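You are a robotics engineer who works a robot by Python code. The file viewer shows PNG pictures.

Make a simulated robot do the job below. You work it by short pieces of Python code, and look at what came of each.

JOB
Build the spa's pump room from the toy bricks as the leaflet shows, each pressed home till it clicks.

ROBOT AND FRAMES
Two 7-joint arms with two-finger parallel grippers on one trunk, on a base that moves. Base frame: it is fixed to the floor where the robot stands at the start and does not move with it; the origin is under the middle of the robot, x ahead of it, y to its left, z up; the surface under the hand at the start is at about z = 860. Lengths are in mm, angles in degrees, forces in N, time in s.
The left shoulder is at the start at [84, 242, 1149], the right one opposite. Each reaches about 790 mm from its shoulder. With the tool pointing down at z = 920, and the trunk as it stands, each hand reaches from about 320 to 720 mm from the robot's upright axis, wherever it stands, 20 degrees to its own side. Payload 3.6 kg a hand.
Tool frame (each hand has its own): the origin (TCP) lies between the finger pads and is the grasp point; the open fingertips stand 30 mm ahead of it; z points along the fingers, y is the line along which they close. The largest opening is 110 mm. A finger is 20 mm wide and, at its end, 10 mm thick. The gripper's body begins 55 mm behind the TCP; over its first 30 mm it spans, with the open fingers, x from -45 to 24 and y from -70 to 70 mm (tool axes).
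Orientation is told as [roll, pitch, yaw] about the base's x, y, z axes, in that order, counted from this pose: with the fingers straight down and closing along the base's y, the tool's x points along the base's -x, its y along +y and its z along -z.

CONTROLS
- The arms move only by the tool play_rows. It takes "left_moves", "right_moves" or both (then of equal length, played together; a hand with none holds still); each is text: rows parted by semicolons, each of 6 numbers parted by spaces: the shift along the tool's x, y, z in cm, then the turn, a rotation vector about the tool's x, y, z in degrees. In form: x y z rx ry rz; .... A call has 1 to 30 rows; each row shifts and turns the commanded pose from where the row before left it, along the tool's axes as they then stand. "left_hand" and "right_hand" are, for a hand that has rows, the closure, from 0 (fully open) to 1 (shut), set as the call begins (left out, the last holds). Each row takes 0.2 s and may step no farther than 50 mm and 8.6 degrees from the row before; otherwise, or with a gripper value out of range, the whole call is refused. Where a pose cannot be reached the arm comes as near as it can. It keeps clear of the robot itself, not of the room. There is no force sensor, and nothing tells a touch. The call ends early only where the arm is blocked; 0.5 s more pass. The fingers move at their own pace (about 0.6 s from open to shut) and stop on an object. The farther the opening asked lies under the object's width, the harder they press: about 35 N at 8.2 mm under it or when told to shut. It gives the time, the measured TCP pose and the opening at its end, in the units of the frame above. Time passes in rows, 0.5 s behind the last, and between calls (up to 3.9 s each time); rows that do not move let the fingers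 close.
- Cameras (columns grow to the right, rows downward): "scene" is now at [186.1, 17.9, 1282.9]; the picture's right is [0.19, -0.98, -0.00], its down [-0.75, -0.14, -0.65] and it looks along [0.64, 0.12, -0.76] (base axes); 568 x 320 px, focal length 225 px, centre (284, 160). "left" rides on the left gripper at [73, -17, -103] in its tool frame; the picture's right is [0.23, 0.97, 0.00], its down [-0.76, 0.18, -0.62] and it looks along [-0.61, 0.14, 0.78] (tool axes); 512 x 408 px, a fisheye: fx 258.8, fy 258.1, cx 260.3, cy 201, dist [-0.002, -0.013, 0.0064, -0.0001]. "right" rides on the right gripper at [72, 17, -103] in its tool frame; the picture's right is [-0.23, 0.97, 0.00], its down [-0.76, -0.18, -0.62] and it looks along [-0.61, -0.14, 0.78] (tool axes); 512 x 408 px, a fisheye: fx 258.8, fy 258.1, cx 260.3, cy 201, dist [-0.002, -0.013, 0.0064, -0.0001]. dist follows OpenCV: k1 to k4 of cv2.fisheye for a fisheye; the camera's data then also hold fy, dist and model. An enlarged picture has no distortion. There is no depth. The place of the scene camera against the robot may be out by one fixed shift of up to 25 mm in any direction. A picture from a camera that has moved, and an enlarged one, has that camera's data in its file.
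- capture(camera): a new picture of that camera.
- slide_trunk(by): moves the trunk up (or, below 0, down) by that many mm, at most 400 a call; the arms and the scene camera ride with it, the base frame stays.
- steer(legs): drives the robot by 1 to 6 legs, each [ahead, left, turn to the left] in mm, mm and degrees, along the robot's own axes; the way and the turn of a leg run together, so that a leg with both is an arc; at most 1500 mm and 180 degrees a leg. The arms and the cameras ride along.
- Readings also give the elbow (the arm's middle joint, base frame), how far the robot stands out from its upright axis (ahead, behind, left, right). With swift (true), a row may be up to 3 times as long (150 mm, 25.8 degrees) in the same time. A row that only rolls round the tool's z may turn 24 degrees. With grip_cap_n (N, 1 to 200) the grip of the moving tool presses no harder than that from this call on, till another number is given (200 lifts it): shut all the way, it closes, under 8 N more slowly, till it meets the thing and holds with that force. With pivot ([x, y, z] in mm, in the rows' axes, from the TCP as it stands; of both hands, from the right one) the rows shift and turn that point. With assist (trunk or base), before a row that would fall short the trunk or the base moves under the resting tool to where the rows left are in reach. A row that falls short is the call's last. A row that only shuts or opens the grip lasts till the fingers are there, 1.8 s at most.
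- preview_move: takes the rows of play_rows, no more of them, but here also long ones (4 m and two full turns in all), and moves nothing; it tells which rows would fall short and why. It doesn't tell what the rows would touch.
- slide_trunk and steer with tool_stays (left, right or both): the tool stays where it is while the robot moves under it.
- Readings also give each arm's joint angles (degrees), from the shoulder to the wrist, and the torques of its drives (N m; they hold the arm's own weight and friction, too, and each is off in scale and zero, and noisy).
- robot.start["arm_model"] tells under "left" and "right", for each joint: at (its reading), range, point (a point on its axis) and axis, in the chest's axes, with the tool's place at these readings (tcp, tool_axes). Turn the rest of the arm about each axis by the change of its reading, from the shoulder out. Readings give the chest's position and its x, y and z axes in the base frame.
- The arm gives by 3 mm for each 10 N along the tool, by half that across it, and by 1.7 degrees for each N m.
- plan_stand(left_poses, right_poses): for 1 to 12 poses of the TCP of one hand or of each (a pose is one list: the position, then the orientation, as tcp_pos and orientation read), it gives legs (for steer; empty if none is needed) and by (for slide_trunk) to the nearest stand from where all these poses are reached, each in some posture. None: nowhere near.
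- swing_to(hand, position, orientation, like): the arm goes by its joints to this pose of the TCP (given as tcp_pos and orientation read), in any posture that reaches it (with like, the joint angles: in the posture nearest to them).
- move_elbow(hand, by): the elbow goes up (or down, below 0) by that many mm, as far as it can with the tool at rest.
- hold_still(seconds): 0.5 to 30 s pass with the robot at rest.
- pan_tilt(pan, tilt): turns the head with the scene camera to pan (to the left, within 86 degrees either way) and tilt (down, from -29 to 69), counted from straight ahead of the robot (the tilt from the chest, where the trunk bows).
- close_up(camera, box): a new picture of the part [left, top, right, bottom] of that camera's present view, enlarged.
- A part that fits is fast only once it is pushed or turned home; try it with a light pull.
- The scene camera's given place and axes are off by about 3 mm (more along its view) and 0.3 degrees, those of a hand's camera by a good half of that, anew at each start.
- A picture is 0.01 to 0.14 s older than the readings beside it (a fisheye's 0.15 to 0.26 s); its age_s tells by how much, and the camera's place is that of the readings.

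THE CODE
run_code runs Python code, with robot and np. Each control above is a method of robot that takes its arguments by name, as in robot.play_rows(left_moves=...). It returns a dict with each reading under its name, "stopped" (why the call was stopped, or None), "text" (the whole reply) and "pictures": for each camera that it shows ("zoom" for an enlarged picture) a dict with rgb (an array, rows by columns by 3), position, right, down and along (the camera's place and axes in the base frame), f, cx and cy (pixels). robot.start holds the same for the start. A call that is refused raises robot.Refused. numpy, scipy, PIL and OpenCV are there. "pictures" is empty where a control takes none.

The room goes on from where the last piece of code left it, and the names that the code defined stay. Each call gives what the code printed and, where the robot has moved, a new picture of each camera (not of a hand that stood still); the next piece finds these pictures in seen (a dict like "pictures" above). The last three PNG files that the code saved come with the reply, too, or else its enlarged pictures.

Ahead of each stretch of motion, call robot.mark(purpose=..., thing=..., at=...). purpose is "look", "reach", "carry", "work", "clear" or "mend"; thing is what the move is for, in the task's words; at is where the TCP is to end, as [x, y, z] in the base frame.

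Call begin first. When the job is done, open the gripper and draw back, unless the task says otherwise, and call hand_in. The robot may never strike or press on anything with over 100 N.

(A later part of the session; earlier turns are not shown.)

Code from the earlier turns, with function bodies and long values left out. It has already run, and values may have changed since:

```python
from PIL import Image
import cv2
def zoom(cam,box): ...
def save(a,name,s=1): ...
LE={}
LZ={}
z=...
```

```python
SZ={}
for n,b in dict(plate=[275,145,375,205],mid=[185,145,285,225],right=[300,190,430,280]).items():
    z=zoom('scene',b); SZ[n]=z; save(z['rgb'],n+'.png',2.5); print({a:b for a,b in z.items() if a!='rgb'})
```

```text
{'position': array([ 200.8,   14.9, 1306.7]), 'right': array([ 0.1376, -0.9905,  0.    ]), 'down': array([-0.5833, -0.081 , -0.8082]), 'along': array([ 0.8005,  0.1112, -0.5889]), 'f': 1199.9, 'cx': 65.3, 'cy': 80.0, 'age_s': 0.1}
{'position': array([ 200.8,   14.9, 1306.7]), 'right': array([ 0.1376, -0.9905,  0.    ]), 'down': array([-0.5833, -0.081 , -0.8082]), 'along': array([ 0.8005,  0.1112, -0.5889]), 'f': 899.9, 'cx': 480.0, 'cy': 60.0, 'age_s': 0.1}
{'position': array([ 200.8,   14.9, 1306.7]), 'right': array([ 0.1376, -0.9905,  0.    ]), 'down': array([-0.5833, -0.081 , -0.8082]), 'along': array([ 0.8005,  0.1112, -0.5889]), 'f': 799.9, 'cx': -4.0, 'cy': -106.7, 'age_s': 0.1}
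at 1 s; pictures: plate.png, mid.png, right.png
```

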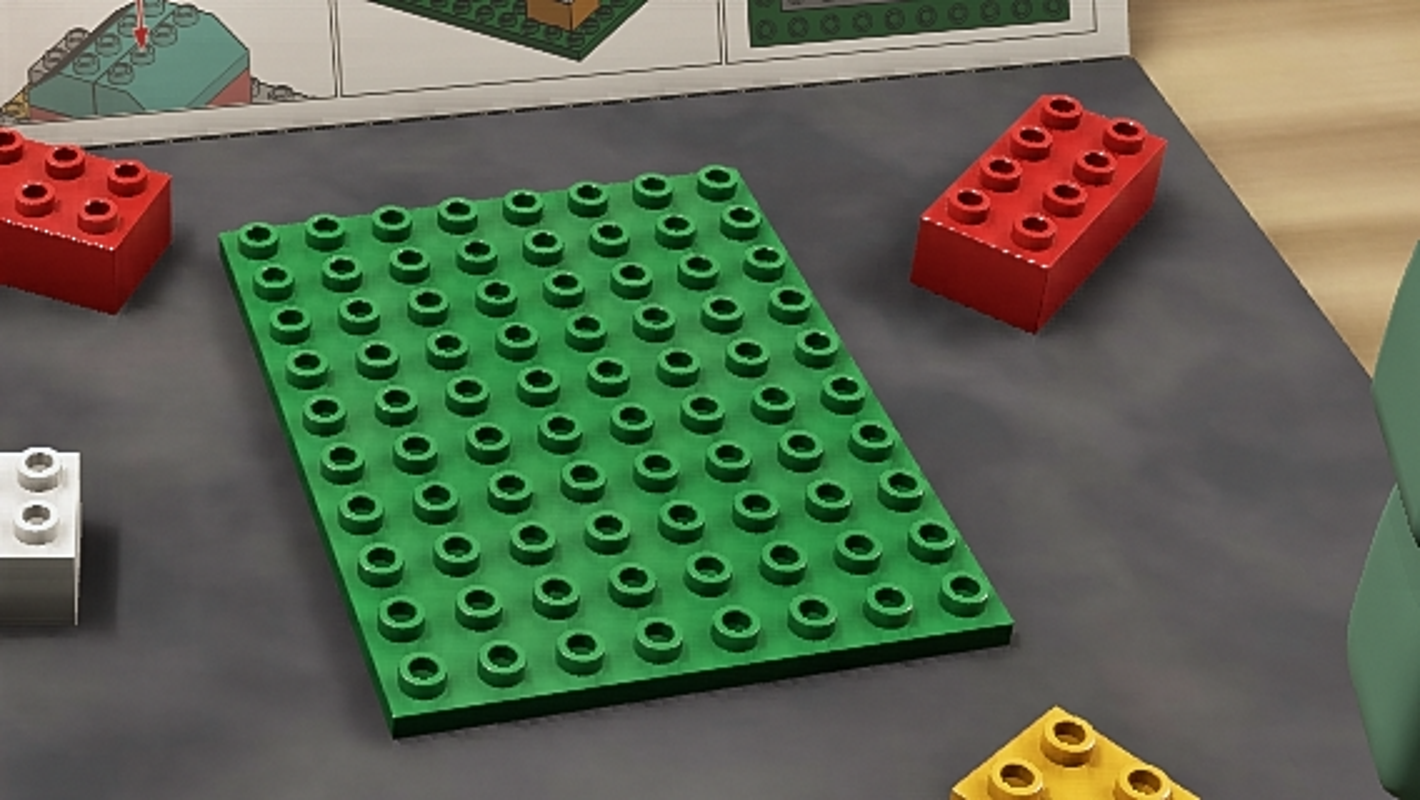

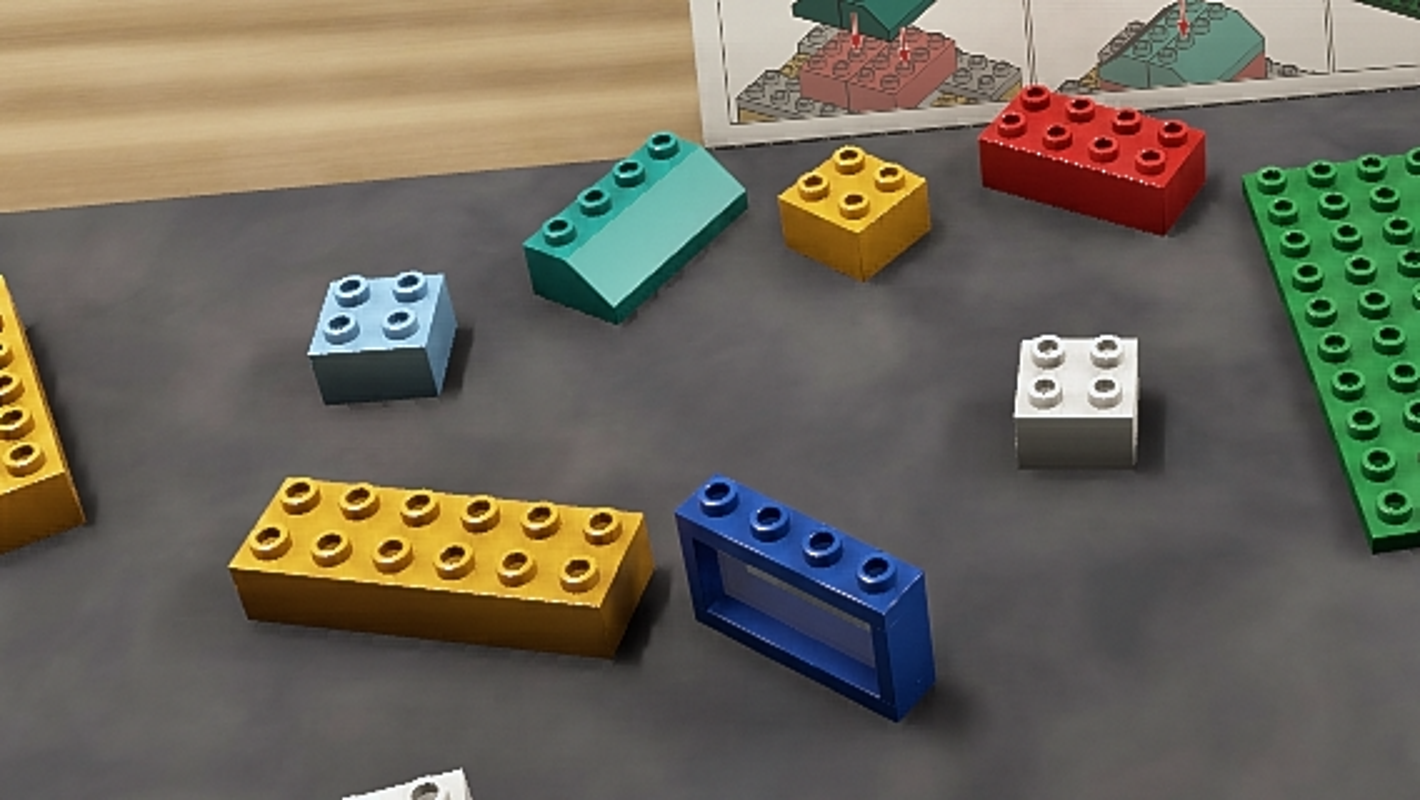

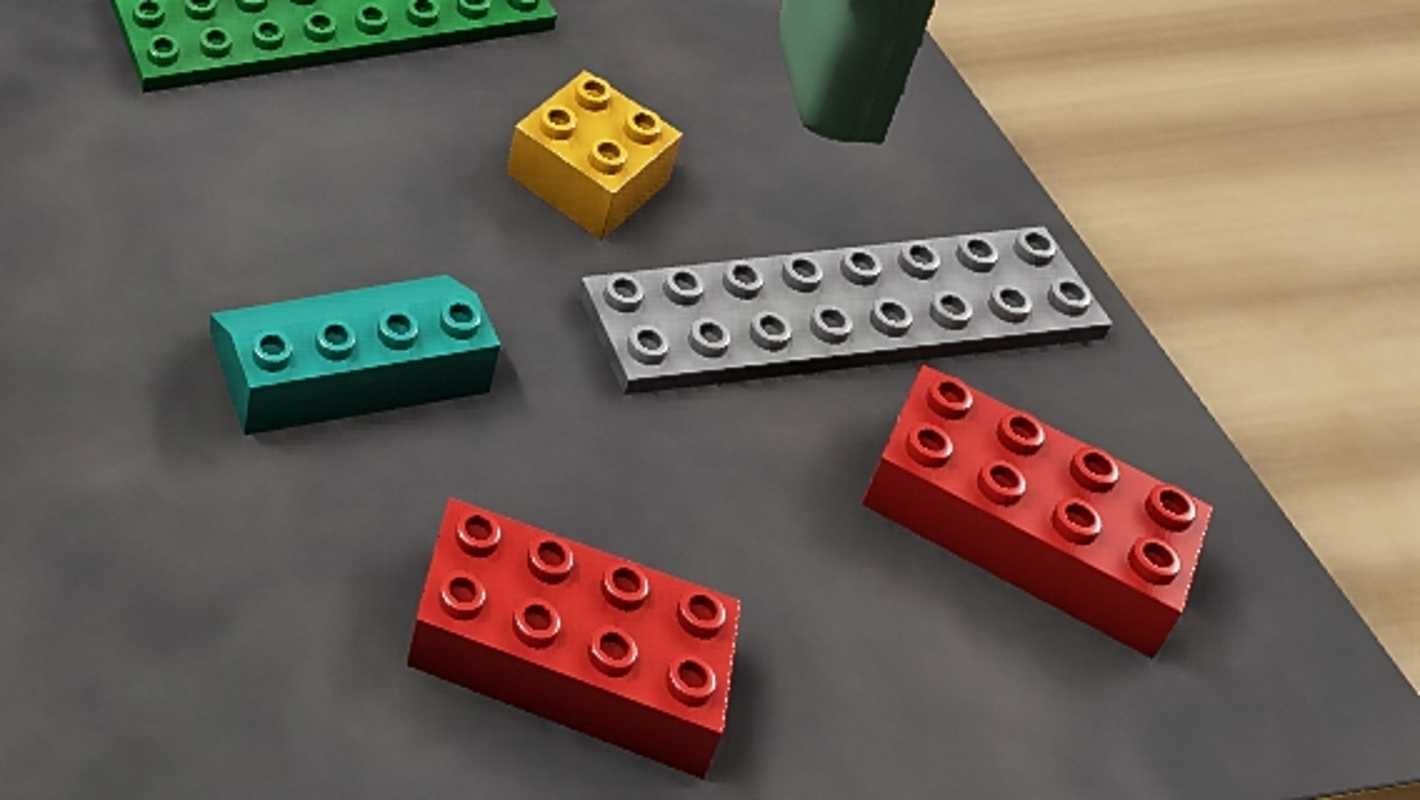

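```python
HZ={}
for n,(c,b) in dict(l1=('left',[160,90,350,225]),l2=('left',[220,0,380,110]),r1=('right',[205,85,395,235])).items():
    z=zoom(c,b); HZ[n]=z; save(z['rgb'],n+'.png',2.2); print(z['rgb'].shape,{a:b for a,b in z.items() if a!='rgb'})
```

```text
(512, 512, 3) {'position': array([ 383.8,  226.8, 1273. ]), 'right': array([-2.275e-01,  9.738e-01,  1.000e-04]), 'down': array([0.7617, 0.1779, 0.6231]), 'along': array([ 0.6067,  0.1417, -0.7822]), 'f': 619.9, 'cx': 271.6, 'cy': 376.2, 'age_s': 0.223}
(512, 512, 3) {'position': array([ 383.8,  226.8, 1273. ]), 'right': array([-2.275e-01,  9.738e-01,  1.000e-04]), 'down': array([0.7617, 0.1779, 0.6231]), 'along': array([ 0.6067,  0.1417, -0.7822]), 'f': 594.8, 'cx': 119.5, 'cy': 696.5, 'age_s': 0.223}
(512, 512, 3) {'position': array([ 314.7, -117.5, 1239. ]), 'right': array([2.269e-01, 9.739e-01, 8.000e-04]), 'down': array([ 0.7618, -0.1781,  0.6228]), 'along': array([ 0.6068, -0.1407, -0.7824]), 'f': 596.5, 'cx': 139.2, 'cy': 373.0, 'age_s': 0.241}
at 1 s; pictures: l1.png, l2.png, r1.png
```

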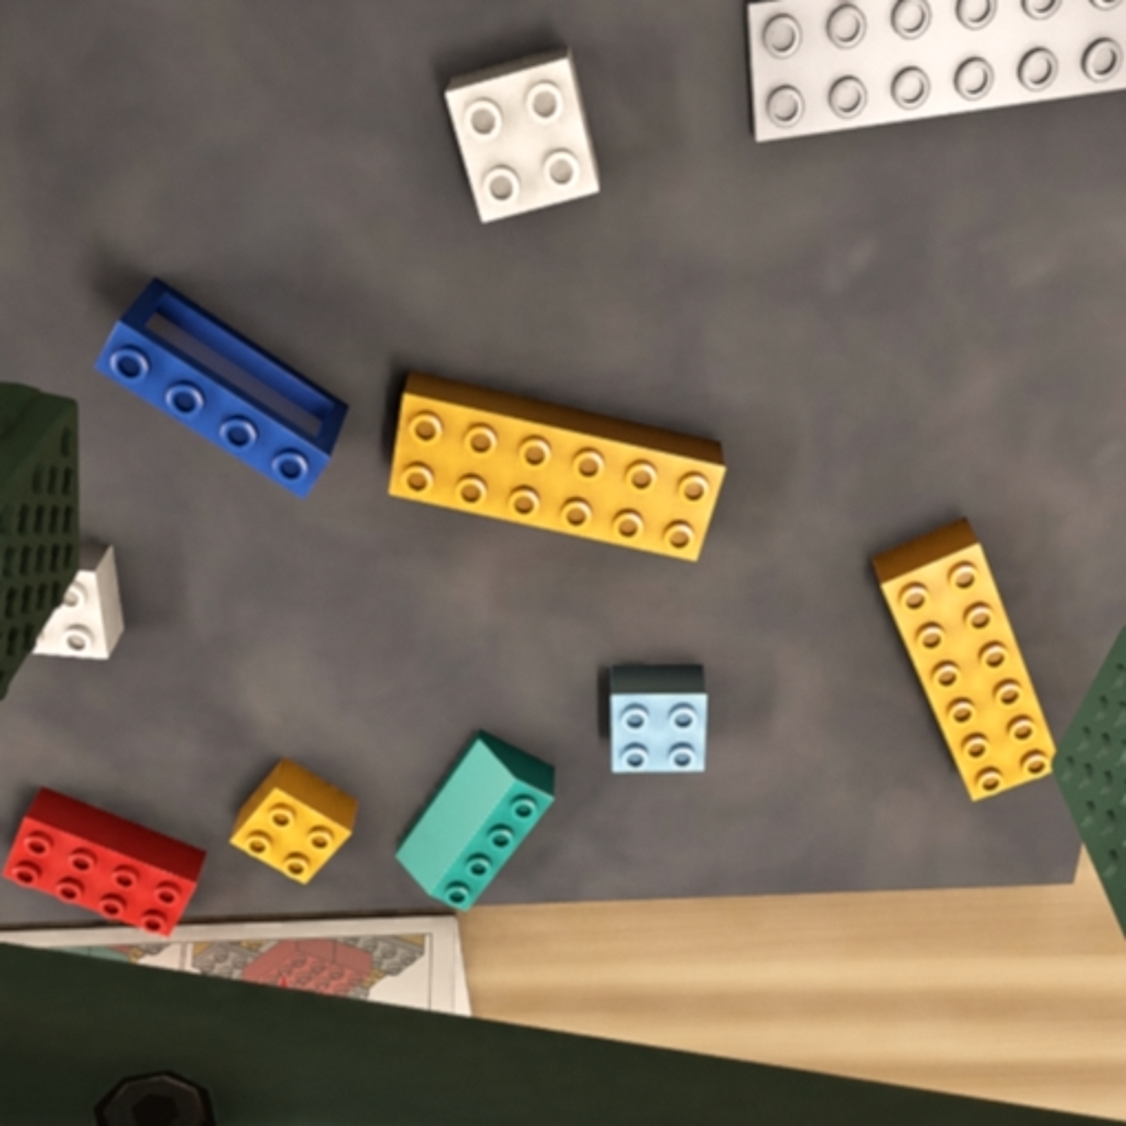

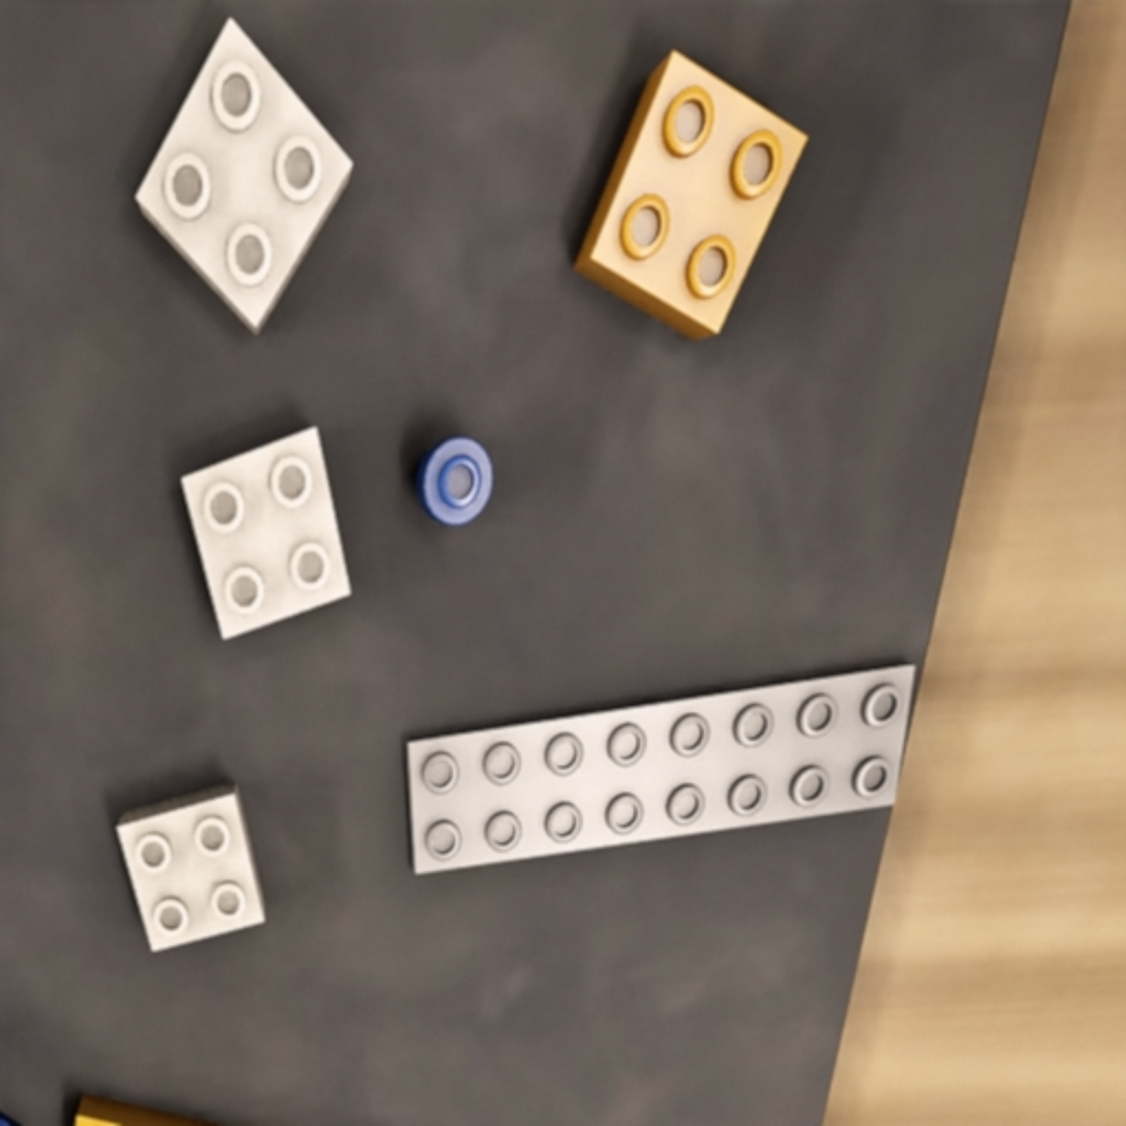

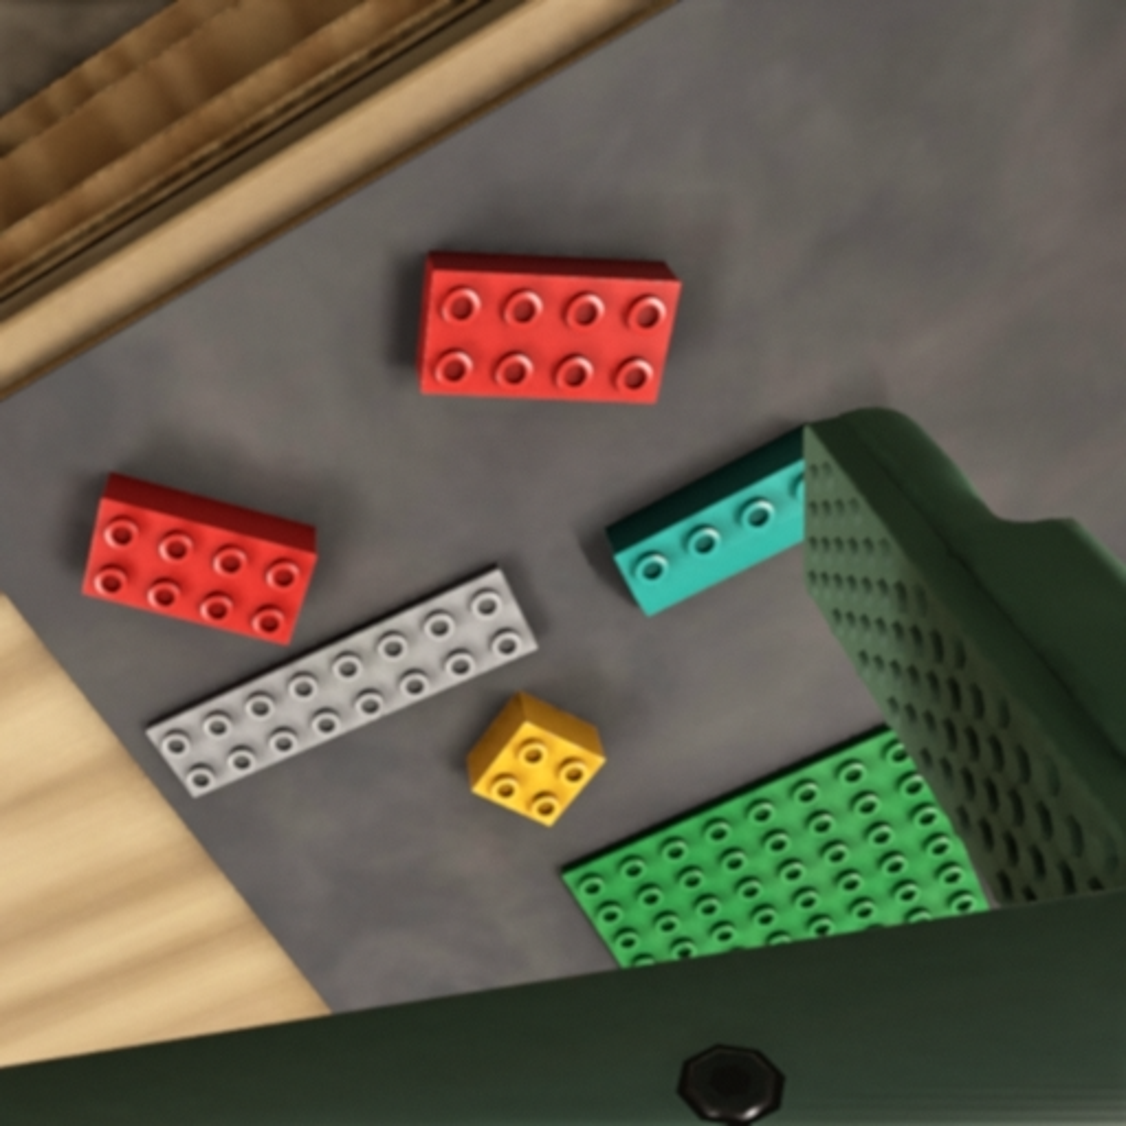

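```python
from scipy.optimize import least_squares
from scipy.spatial.transform import Rotation as Rot
from scipy import ndimage as ndi
def camR(c):
    M=np.array([c['right'],c['down'],c['along']],float)
    u,s,vt=np.linalg.svd(M); return u@vt   # world->cam
def proj(c,P,R=None,pos=None):
    R=camR(c) if R is None else R; pos=np.array(c['position']) if pos is None else pos
    Q=(np.atleast_2d(P)-pos)@R.T
    if c.get('model')=='fisheye':
        r=np.hypot(Q[:,0],Q[:,1]); th=np.arctan2(r,Q[:,2]); k=c['dist']
        td=th*(1+k[0]*th**2+k[1]*th**4+k[2]*th**6+k[3]*th**8); s=td/np.maximum(r,1e-9)
        return np.c_[c['f']*Q[:,0]*s+c['cx'],c['fy']*Q[:,1]*s+c['cy']]
    return np.c_[c['f']*Q[:,0]/Q[:,2]+c['cx'],c['f']*Q[:,1]/Q[:,2]+c['cy']]
def ray(c,uv,R=None):
    R=camR(c) if R is None else R
    if c.get('model')=='fisheye':
        x=(uv[0]-c['cx'])/c['f'];y=(uv[1]-c['cy'])/c['fy'];td=np.hypot(x,y);th=td;k=c['dist']
        for _ in range(20): th=td/(1+k[0]*th**2+k[1]*th**4+k[2]*th**6+k[3]*th**8)
        d=np.array([x/td*np.sin(th),y/td*np.sin(th),np.cos(th)])
    else: d=np.array([(uv[0]-c['cx'])/c['f'],(uv[1]-c['cy'])/c['f'],1])
    d=R.T@d; return d/np.linalg.norm(d)
def onz(c,uv,z,s=1):
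    d=ray(c,np.array(uv)/s); p=np.array(c['position']); return p+d*(z-p[2])/d[2]
def tri(obs):
    A=np.zeros((3,3));b=np.zeros(3)
    for c,uv in obs:
        d=ray(c,uv);M=np.eye(3)-np.outer(d,d);A+=M;b+=M@np.array(c['position'])
    X=np.linalg.solve(A,b)
    return X,[np.linalg.norm(np.cross(X-c['position'],ray(c,uv))) for c,uv in obs]
np.set_printoptions(precision=2,suppress=True,linewidth=160)
for n,(c,b) in dict(l3=('left',[15,25,135,145]),r2=('right',[405,100,512,220])).items():
    z=zoom(c,b); HZ[n]=z; save(z['rgb'],n+'.png',2.2); print(z['rgb'].shape,z['f'],z['cx'],z['cy'])
z=zoom('scene',[95,215,235,320]); SZ['left']=z; save(z['rgb'],'left.png',2.5)
```

```text
(512, 512, 3) 268.9 576.4 576.4
(512, 512, 3) 501.1 -315.0 393.8
at 1 s; pictures: l3.png, r2.png, left.png
```

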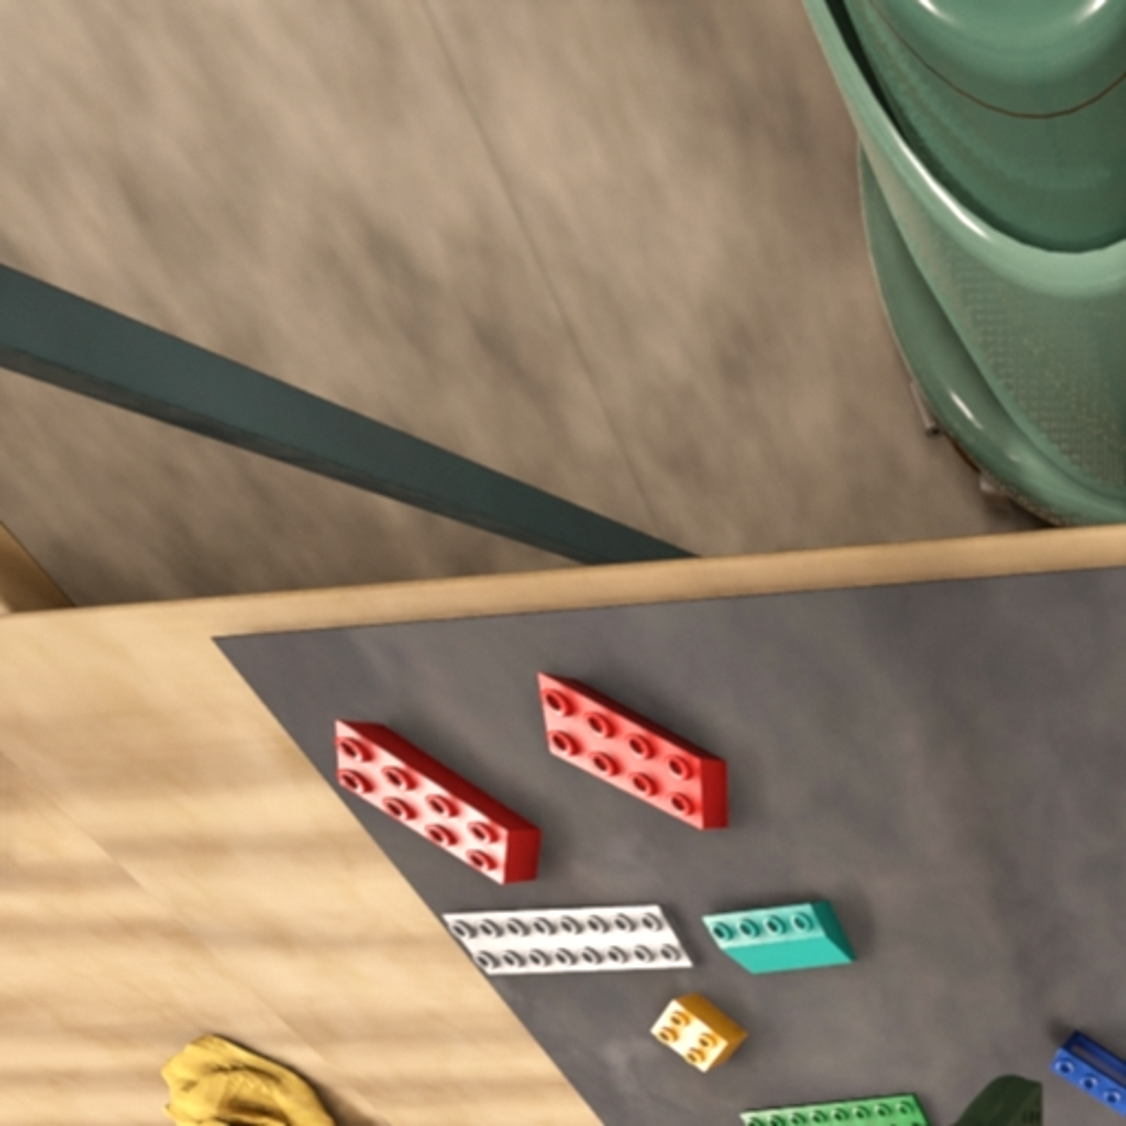

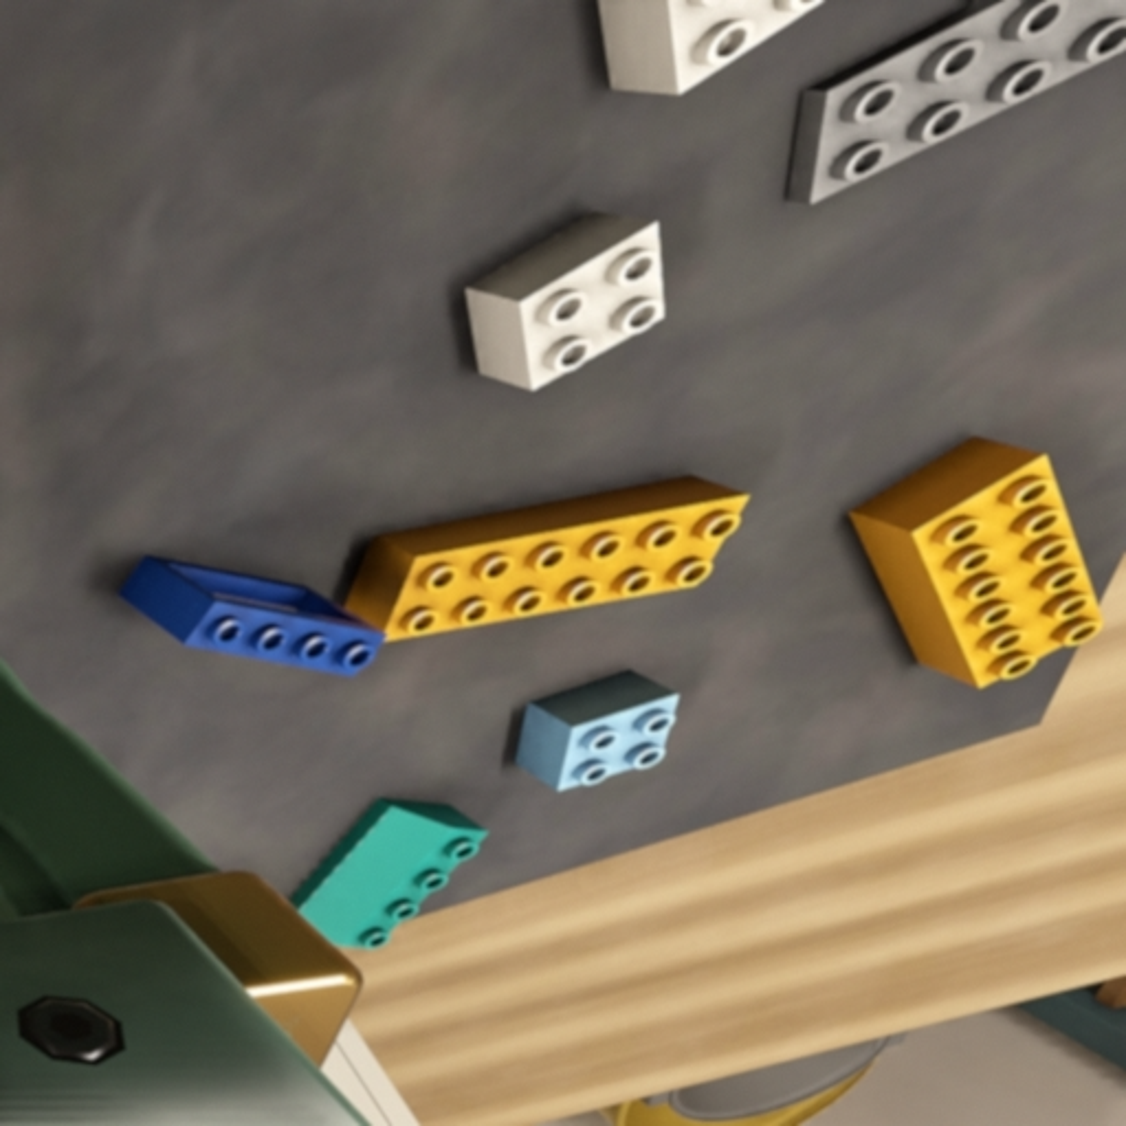

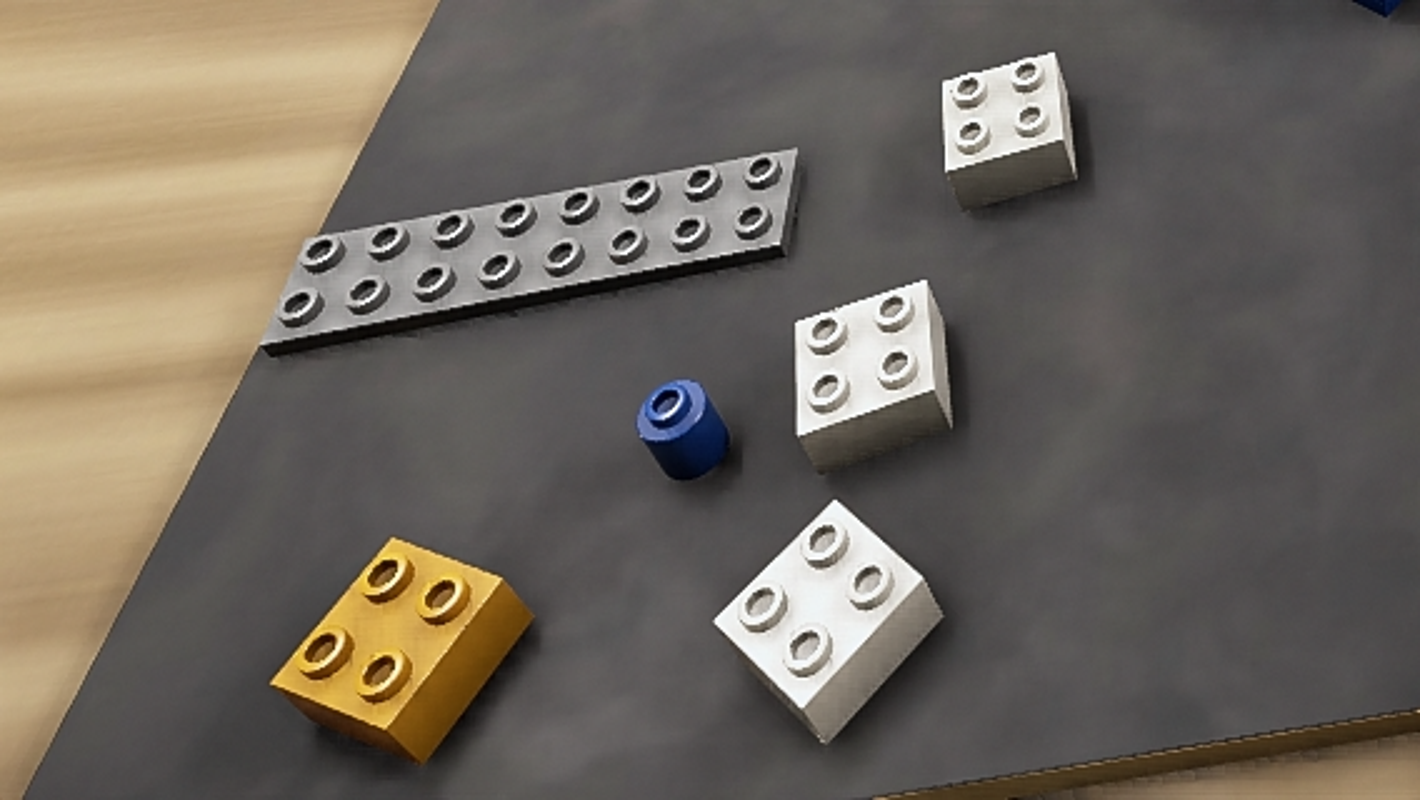

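```python
def o(n,u,v): return (HZ[n],np.array([u,v])/2.2)
pts=dict(
 y6a=[o('l1',404,393),o('r2',413,556)],
 y6b=[o('l1',726,466),o('r2',750,494)],
 y6c=[o('l1',388,493),o('r2',385,641)],
 lba=[o('l1',611,694),o('r2',569,726)],
 lbb=[o('l1',706,694),o('r2',680,694)],
 w1=[o('l1',446,93),o('r2',521,301)],
 w2=[o('l1',483,221),o('r2',533,390)],
 g1=[o('l1',757,141),o('r2',811,203)],
 r1=[o('r1',428,267),o('l3',539,673)],
 r2=[o('r1',681,281),o('l3',703,760)],
 g2=[o('r1',538,648),o('l3',686,967)],
)
T={}
for k,v in pts.items():
    T[k],e=tri(v); print(k,T[k],np.round(e,2))
print(np.linalg.norm(T['y6a']-T['y6b']),np.linalg.norm(T['y6a']-T['y6c']),np.linalg.norm(T['r1']-T['r2']))
for k,(n,uv) in dict(y6a=('mid',(599,606)),y6b=('mid',(229,567)),lba=('mid',(428,346)),r1=('right',(722,731)),r2=('right',(416,621)),w1=('left',(1062,139))).items():
    print(k,T[k]-onz(SZ[n],uv,T[k][2],2.5))
```

```text
y6a [539.68 205.8  889.9 ] [1.05 1.05]
y6b [540.08 301.75 890.66] [1.51 1.51]
y6c [569.97 205.59 892.54] [1.05 1.05]
lba [626.39 287.67 888.86] [1.07 1.07]
lbb [618.38 318.15 890.65] [1.34 1.34]
w1 [460.53 205.31 891.7 ] [1.12 1.12]
w2 [488.52 219.6  891.53] [1.36 1.36]
g1 [455.97 286.28 878.68] [1.44 1.44]
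r1 [ 416.75 -109.21  890.45] [0.15 0.15]
r2 [433.95 -46.69 890.73] [0.91 0.91]
g2 [540.64 -95.01 882.59] [0.42 0.42]
95.95829990131946 30.40595427455113 64.83684229315963
y6a [-18.57  -8.1    0.  ]
y6b [-17.24  -8.09   0.  ]
lba [-19.61  -8.64   0.  ]
r1 [-18.93  -1.69   0.  ]
r2 [-17.42  -2.     0.  ]
w1 [-16.    -7.06   0.  ]
at 1 s; pictures: none, as the robot has not moved
```

```python
G=dict(gap=0.2,H=19.2,PH=6.4,sr=4.7,si=2.9,sh=4.0,lip=6.4)
TYPES=dict(b22=(2,2,'H'),b24=(4,2,'H'),b26=(6,2,'H'),p28=(8,2,'PH'),base=(10,8,'PH'),win=(4,1,'W'),rnd=(1,1,'H'),slope=(4,2,'H'))
def height(t):
    h=TYPES[t][2]; return 2*G['H'] if h=='W' else G[h]
def studs(t):
    nx,ny,_=TYPES[t]
    S=[((i-(nx-1)/2)*16,(j-(ny-1)/2)*16) for i in range(nx) for j in range(ny)]
    if t=='slope': S=[s for s in S if s[1]>0]   # high side is +y
    return np.array(S)
def T4(x,y,z,yaw=0,R=None):
    M=np.eye(4); M[:3,:3]=Rot.from_euler('z',yaw,degrees=True).as_matrix() if R is None else R; M[:3,3]=[x,y,z]; return M
def app(M,P): return np.atleast_2d(P)@M[:3,:3].T+M[:3,3]
def boxplanes(lo,hi):
    N=np.r_[np.eye(3),-np.eye(3)]; d=np.r_[hi,-np.array(lo)]; return N,d
def solid(t):
    nx,ny,_=TYPES[t]; a=nx*8-G['gap']/2;b=ny*8-G['gap']/2;h=height(t)
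    if t=='rnd':
        an=np.arange(16)*np.pi/8
        return np.r_[np.c_[np.cos(an),np.sin(an),0*an],[[0,0,1],[0,0,-1]]],np.r_[np.full(16,a*0.98),h,0]
    N,d=boxplanes([-a,-b,0],[a,b,h])
    if t=='slope':
        n=np.array([0,-(h-G['lip']),b]);n/=np.linalg.norm(n); N=np.r_[N,[n]]; d=np.r_[d,n@[0,0,h]]
    return N,d
def edges(t,step=1.5,camloc=None,use=('body','so','si')):
    # returns points, tangents, kind (0 body top,1 vertical,2 bottom,3 stud outer,4 stud inner,5 stud base)
    nx,ny,_=TYPES[t]; a=nx*8-G['gap']/2;b=ny*8-G['gap']/2;h=height(t)
    P=[];Tn=[];K=[]
    def seg(p,q,k):
        p=np.array(p,float);q=np.array(q,float);L=np.linalg.norm(q-p);n=max(2,int(L/step))
        for s in np.linspace(1.0/L,1-1.0/L,n): P.append(p+s*(q-p));Tn.append((q-p)/L);K.append(k)
    def circ(c,r,z,k,n):
        for an in (np.arange(n)+.5)*2*np.pi/n: P.append([c[0]+r*np.cos(an),c[1]+r*np.sin(an),z]);Tn.append([-np.sin(an),np.cos(an),0]);K.append(k)
    if t=='rnd':
        circ((0,0),a,h,0,32);circ((0,0),a,0,2,32)
        if camloc is not None:
            an=np.arctan2(camloc[1],camloc[0]);da=np.arccos(min(1,a/np.hypot(*camloc[:2])))
            for s in(-1,1):
                c=a*np.array([np.cos(an+s*da),np.sin(an+s*da)]); seg([*c,0],[*c,h],1)
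    elif t=='slope':
        l=G['lip'];prof=[(-b,0),(-b,l),(0,h),(b,h),(b,0)]
        for (y,z) in prof: seg([-a,y,z],[a,y,z],2 if z==0 else 0)
        for x in(-a,a):
            for k in range(5):
                p,q=prof[k],prof[(k+1)%5]; seg([x,*p],[x,*q],[1,0,0,1,2][k])
    else:
        C=[(-a,-b),(a,-b),(a,b),(-a,b)]
        for k in range(4):
            p,q=C[k],C[(k+1)%4]; seg([*p,h],[*q,h],0);seg([*p,0],[*q,0],2);seg([*p,0],[*p,h],1)
    for s in studs(t):
        if 'so' in use: circ(s,G['sr'],h+G['sh'],3,12)
        if 'si' in use: circ(s,G['si'],h+G['sh'],4,8)
        if 'sb' in use: circ(s,G['sr'],h,5,12)
    return np.array(P),np.array(Tn),np.array(K)
def hit_convex(N,d,P,C,eps=0.12):
    # does the segment P->C pass through the convex solid (shrunk by eps)?
    D=C-P; num=(d-eps)[None]-P@N.T; den=D@N.T
    with np.errstate(divide='ignore',invalid='ignore'): t=num/den
    t0=np.where(den<0,t,-np.inf).max(1); t1=np.where(den>0,t,np.inf).min(1)
    return (np.maximum(t0,0)<np.minimum(t1,1))
def hit_studs(t,P,C,eps=0.15,grow=0):
    S=studs(t);h=height(t);D=C-P
    with np.errstate(divide='ignore',invalid='ignore'):
        ta=(h-P[:,2])/D[:,2];tb=(h+G['sh']-eps-P[:,2])/D[:,2]
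    lo=np.maximum(np.minimum(ta,tb),0);hi=np.minimum(np.maximum(ta,tb),1);ok=lo<hi
    out=np.zeros(len(P),bool)
    if ok.any():
        A=P[ok,:2]+D[ok,:2]*lo[ok,None];B=P[ok,:2]+D[ok,:2]*hi[ok,None];V=B-A
        W=S[None]-A[:,None];s=np.clip((W*V[:,None]).sum(2)/((V*V).sum(1)[:,None]+1e-9),0,1)
        out[ok]=(np.linalg.norm(W-s[...,None]*V[:,None],axis=2)<G['sr']-eps+grow).any(1)
    return out
def visible(P,C,parts,extra=()):
    v=np.ones(len(P),bool)
    for p in parts.values():
        Mi=np.linalg.inv(p['T']);Pl=app(Mi,P);Cl=app(Mi,C)[0]
        v&=~hit_convex(*solid(p['t']),Pl,Cl); v&=~hit_studs(p['t'],Pl,Cl)
    for M,lo,hi in extra:
        Mi=np.linalg.inv(M); v&=~hit_convex(*boxplanes(lo,hi),app(Mi,P),app(Mi,C)[0])
    return v
CAL={k:np.zeros(6) for k in('scene','left','right')}   # rotvec(deg, cam frame), shift (cam frame)
CAL['shift']=np.array([-18.,-5,0])
def campose(v,cal=None):
    cal=CAL if cal is None else cal
    R0=camR(v);c=cal[v['cam']]
    R=Rot.from_rotvec(np.radians(c[:3])).as_matrix()@R0
    pos=np.array(v['position'])+R0.T@c[3:]
    if v['cam']=='scene': pos=pos+cal['shift']
    return R,pos
def vproj(v,P,cal=None): return proj(v,P,*campose(v,cal))
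def vonz(v,uv,z,s=1):
    R,p=campose(v);d=ray(v,np.array(uv)/s-0.5+0.5/s,R);return p+d*(z-p[2])/d[2]
def overlay(v,parts,name,s=2.2,names=None,extra=(),use=('so',),col=(255,0,255),Rp=None):
    im=cv2.resize(np.asarray(v['rgb']).astype(np.uint8),None,fx=s,fy=s,interpolation=cv2.INTER_CUBIC)
    R,C=campose(v) if Rp is None else Rp
    for n,p in parts.items():
        if names and n not in names: continue
        P,_,K=edges(p['t'],camloc=app(np.linalg.inv(p['T']),C)[0],use=use);W=app(p['T'],P)
        ok=((W-C)@R[2]>10);W=W[ok]
        if not len(W): continue
        uv=proj(v,W,R,C);ok=(uv>0).all(1)&(uv[:,0]<v['rgb'].shape[1])&(uv[:,1]<v['rgb'].shape[0])
        if not ok.any(): continue
        uv=uv[ok][visible(W[ok],C,parts,extra)]
        for q in uv: cv2.circle(im,(int(round(q[0]*s*16-8)),int(round(q[1]*s*16-8))),20,col,-1,cv2.LINE_AA,4)
    if name: Image.fromarray(im).save(name)
    return im
for k,v in SZ.items(): v['cam']='scene'
for k,v in HZ.items(): v['cam']='left' if k[0]=='l' else 'right'
z=zoom('scene',[135,155,225,215]); z['cam']='scene'; SZ['y6']=z
ZM=871.5
def init(t,v,s,a,b,z=None):
    # a,b: pixel of two top corners: local (-x,-y) and (+x,-y) corners
    nx,ny,_=TYPES[t];h=height(t) if z is None else z
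    A=vonz(v,a,ZM+h,s);B=vonz(v,b,ZM+h,s);e=(B-A)/np.linalg.norm(B-A);n=np.array([-e[1],e[0],0])
    c=(A+B)/2+n*ny*8; print(t,round(np.linalg.norm(B-A),1),c[:2],round(np.degrees(np.arctan2(e[1],e[0])),1))
    return dict(t=t,T=T4(c[0],c[1],ZM,np.degrees(np.arctan2(e[1],e[0]))))
PT={}
PT['base']=init('base',SZ['plate'],2.5,(1013,623),(735,170))
PT['red_fr']=init('b24',SZ['plate'],2.5,(1047,268),(1167,142))
PT['red_fl']=init('b24',SZ['mid'],2.5,(979,139),(1165,186))
PT['red_n1']=init('b24',SZ['right'],2.5,(416,621),(722,731))
PT['red_n2']=init('b24',SZ['right'],2.5,(882,456),(1183,613))
PT['yel_r']=init('b22',SZ['right'],2.5,(515,126),(611,193))
PT['yel_f']=init('b22',SZ['mid'],2.5,(778,197),(862,229))
PT['yel_n']=init('b22',SZ['left'],2.5,(270,683),(387,731))
PT['lblue']=init('b22',SZ['mid'],2.5,(307,355),(428,346))
PT['wh_f']=init('b22',SZ['mid'],2.5,(1014,415),(1140,415))
PT['wh_1']=init('b22',SZ['left'],2.5,(947,168),(1062,139))
PT['wh_2']=init('b22',SZ['left'],2.5,(797,436),(934,392))
PT['wh_3']=init('b22',SZ['left'],2.5,(713,622),(802,712))
PT['y6_m']=init('b26',SZ['mid'],2.5,(229,567),(599,606))
PT['win']=init('win',SZ['mid'],2.5,(675,511),(885,615))
PT['gr_l']=init('p28',SZ['left'],2.5,(261,345),(783,247))
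PT['gr_r']=init('p28',SZ['right'],2.5,(627,381),(1111,323))
PT['teal_l']=init('slope',SZ['mid'],2.5,(615,307),(748,194),z=6.4)
A=vonz(SZ['right'],(249,388),ZM+19.2,2.5);B=vonz(SZ['right'],(500,345),ZM+19.2,2.5);e=(A-B)/np.linalg.norm(A-B);c=(A+B)/2-16*np.array([-e[1],e[0],0])
PT['teal_r']=dict(t='slope',T=T4(c[0],c[1],ZM,np.degrees(np.arctan2(e[1],e[0]))))
PT['y6_l']=init('b26',HZ['l1'],2.2,(882,583),(974,800))
c=vonz(SZ['left'],(667,404),ZM+23,2.5);PT['rnd']=dict(t='rnd',T=T4(c[0],c[1],ZM,0))
overlay(SZ['mid'],PT,'a.png',2.5);overlay(HZ['l1'],PT,'b.png');overlay(SZ['plate'],PT,'c.png',2.5);
```

```text
base 161.9 [700.15 -13.05] 19.4
b24 64.8 [ 786.2  -118.12] -31.3
b24 64.1 [752.19 123.72] -104.8
b24 64.7 [441.13 -84.84] -104.2
b24 65.3 [ 488.53 -196.22] -119.1
b22 31.7 [ 586.32 -104.07] -131.4
b22 31.8 [715.66 192.29] -112.0
b22 32.4 [315.36 305.98] -98.8
b22 32.9 [637.66 310.37] -75.4
b22 34.1 [639.35 107.11] -82.1
b22 31.2 [467.04 229.17] -64.3
b22 31.9 [390.67 232.  ] -61.8
b22 32.4 [334.21 213.68] -115.9
b26 96.3 [555.63 257.  ] -89.8
win 64.9 [550.06 159.08] -113.5
p28 129.6 [415.83 343.16] -69.3
p28 131.2 [ 546.47 -165.02] -74.3
slope 63.0 [699.35 255.26] -20.8
b26 96.0 [590.78 403.55] 40.1
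at 1 s; pictures: a.png, b.png, c.png
```

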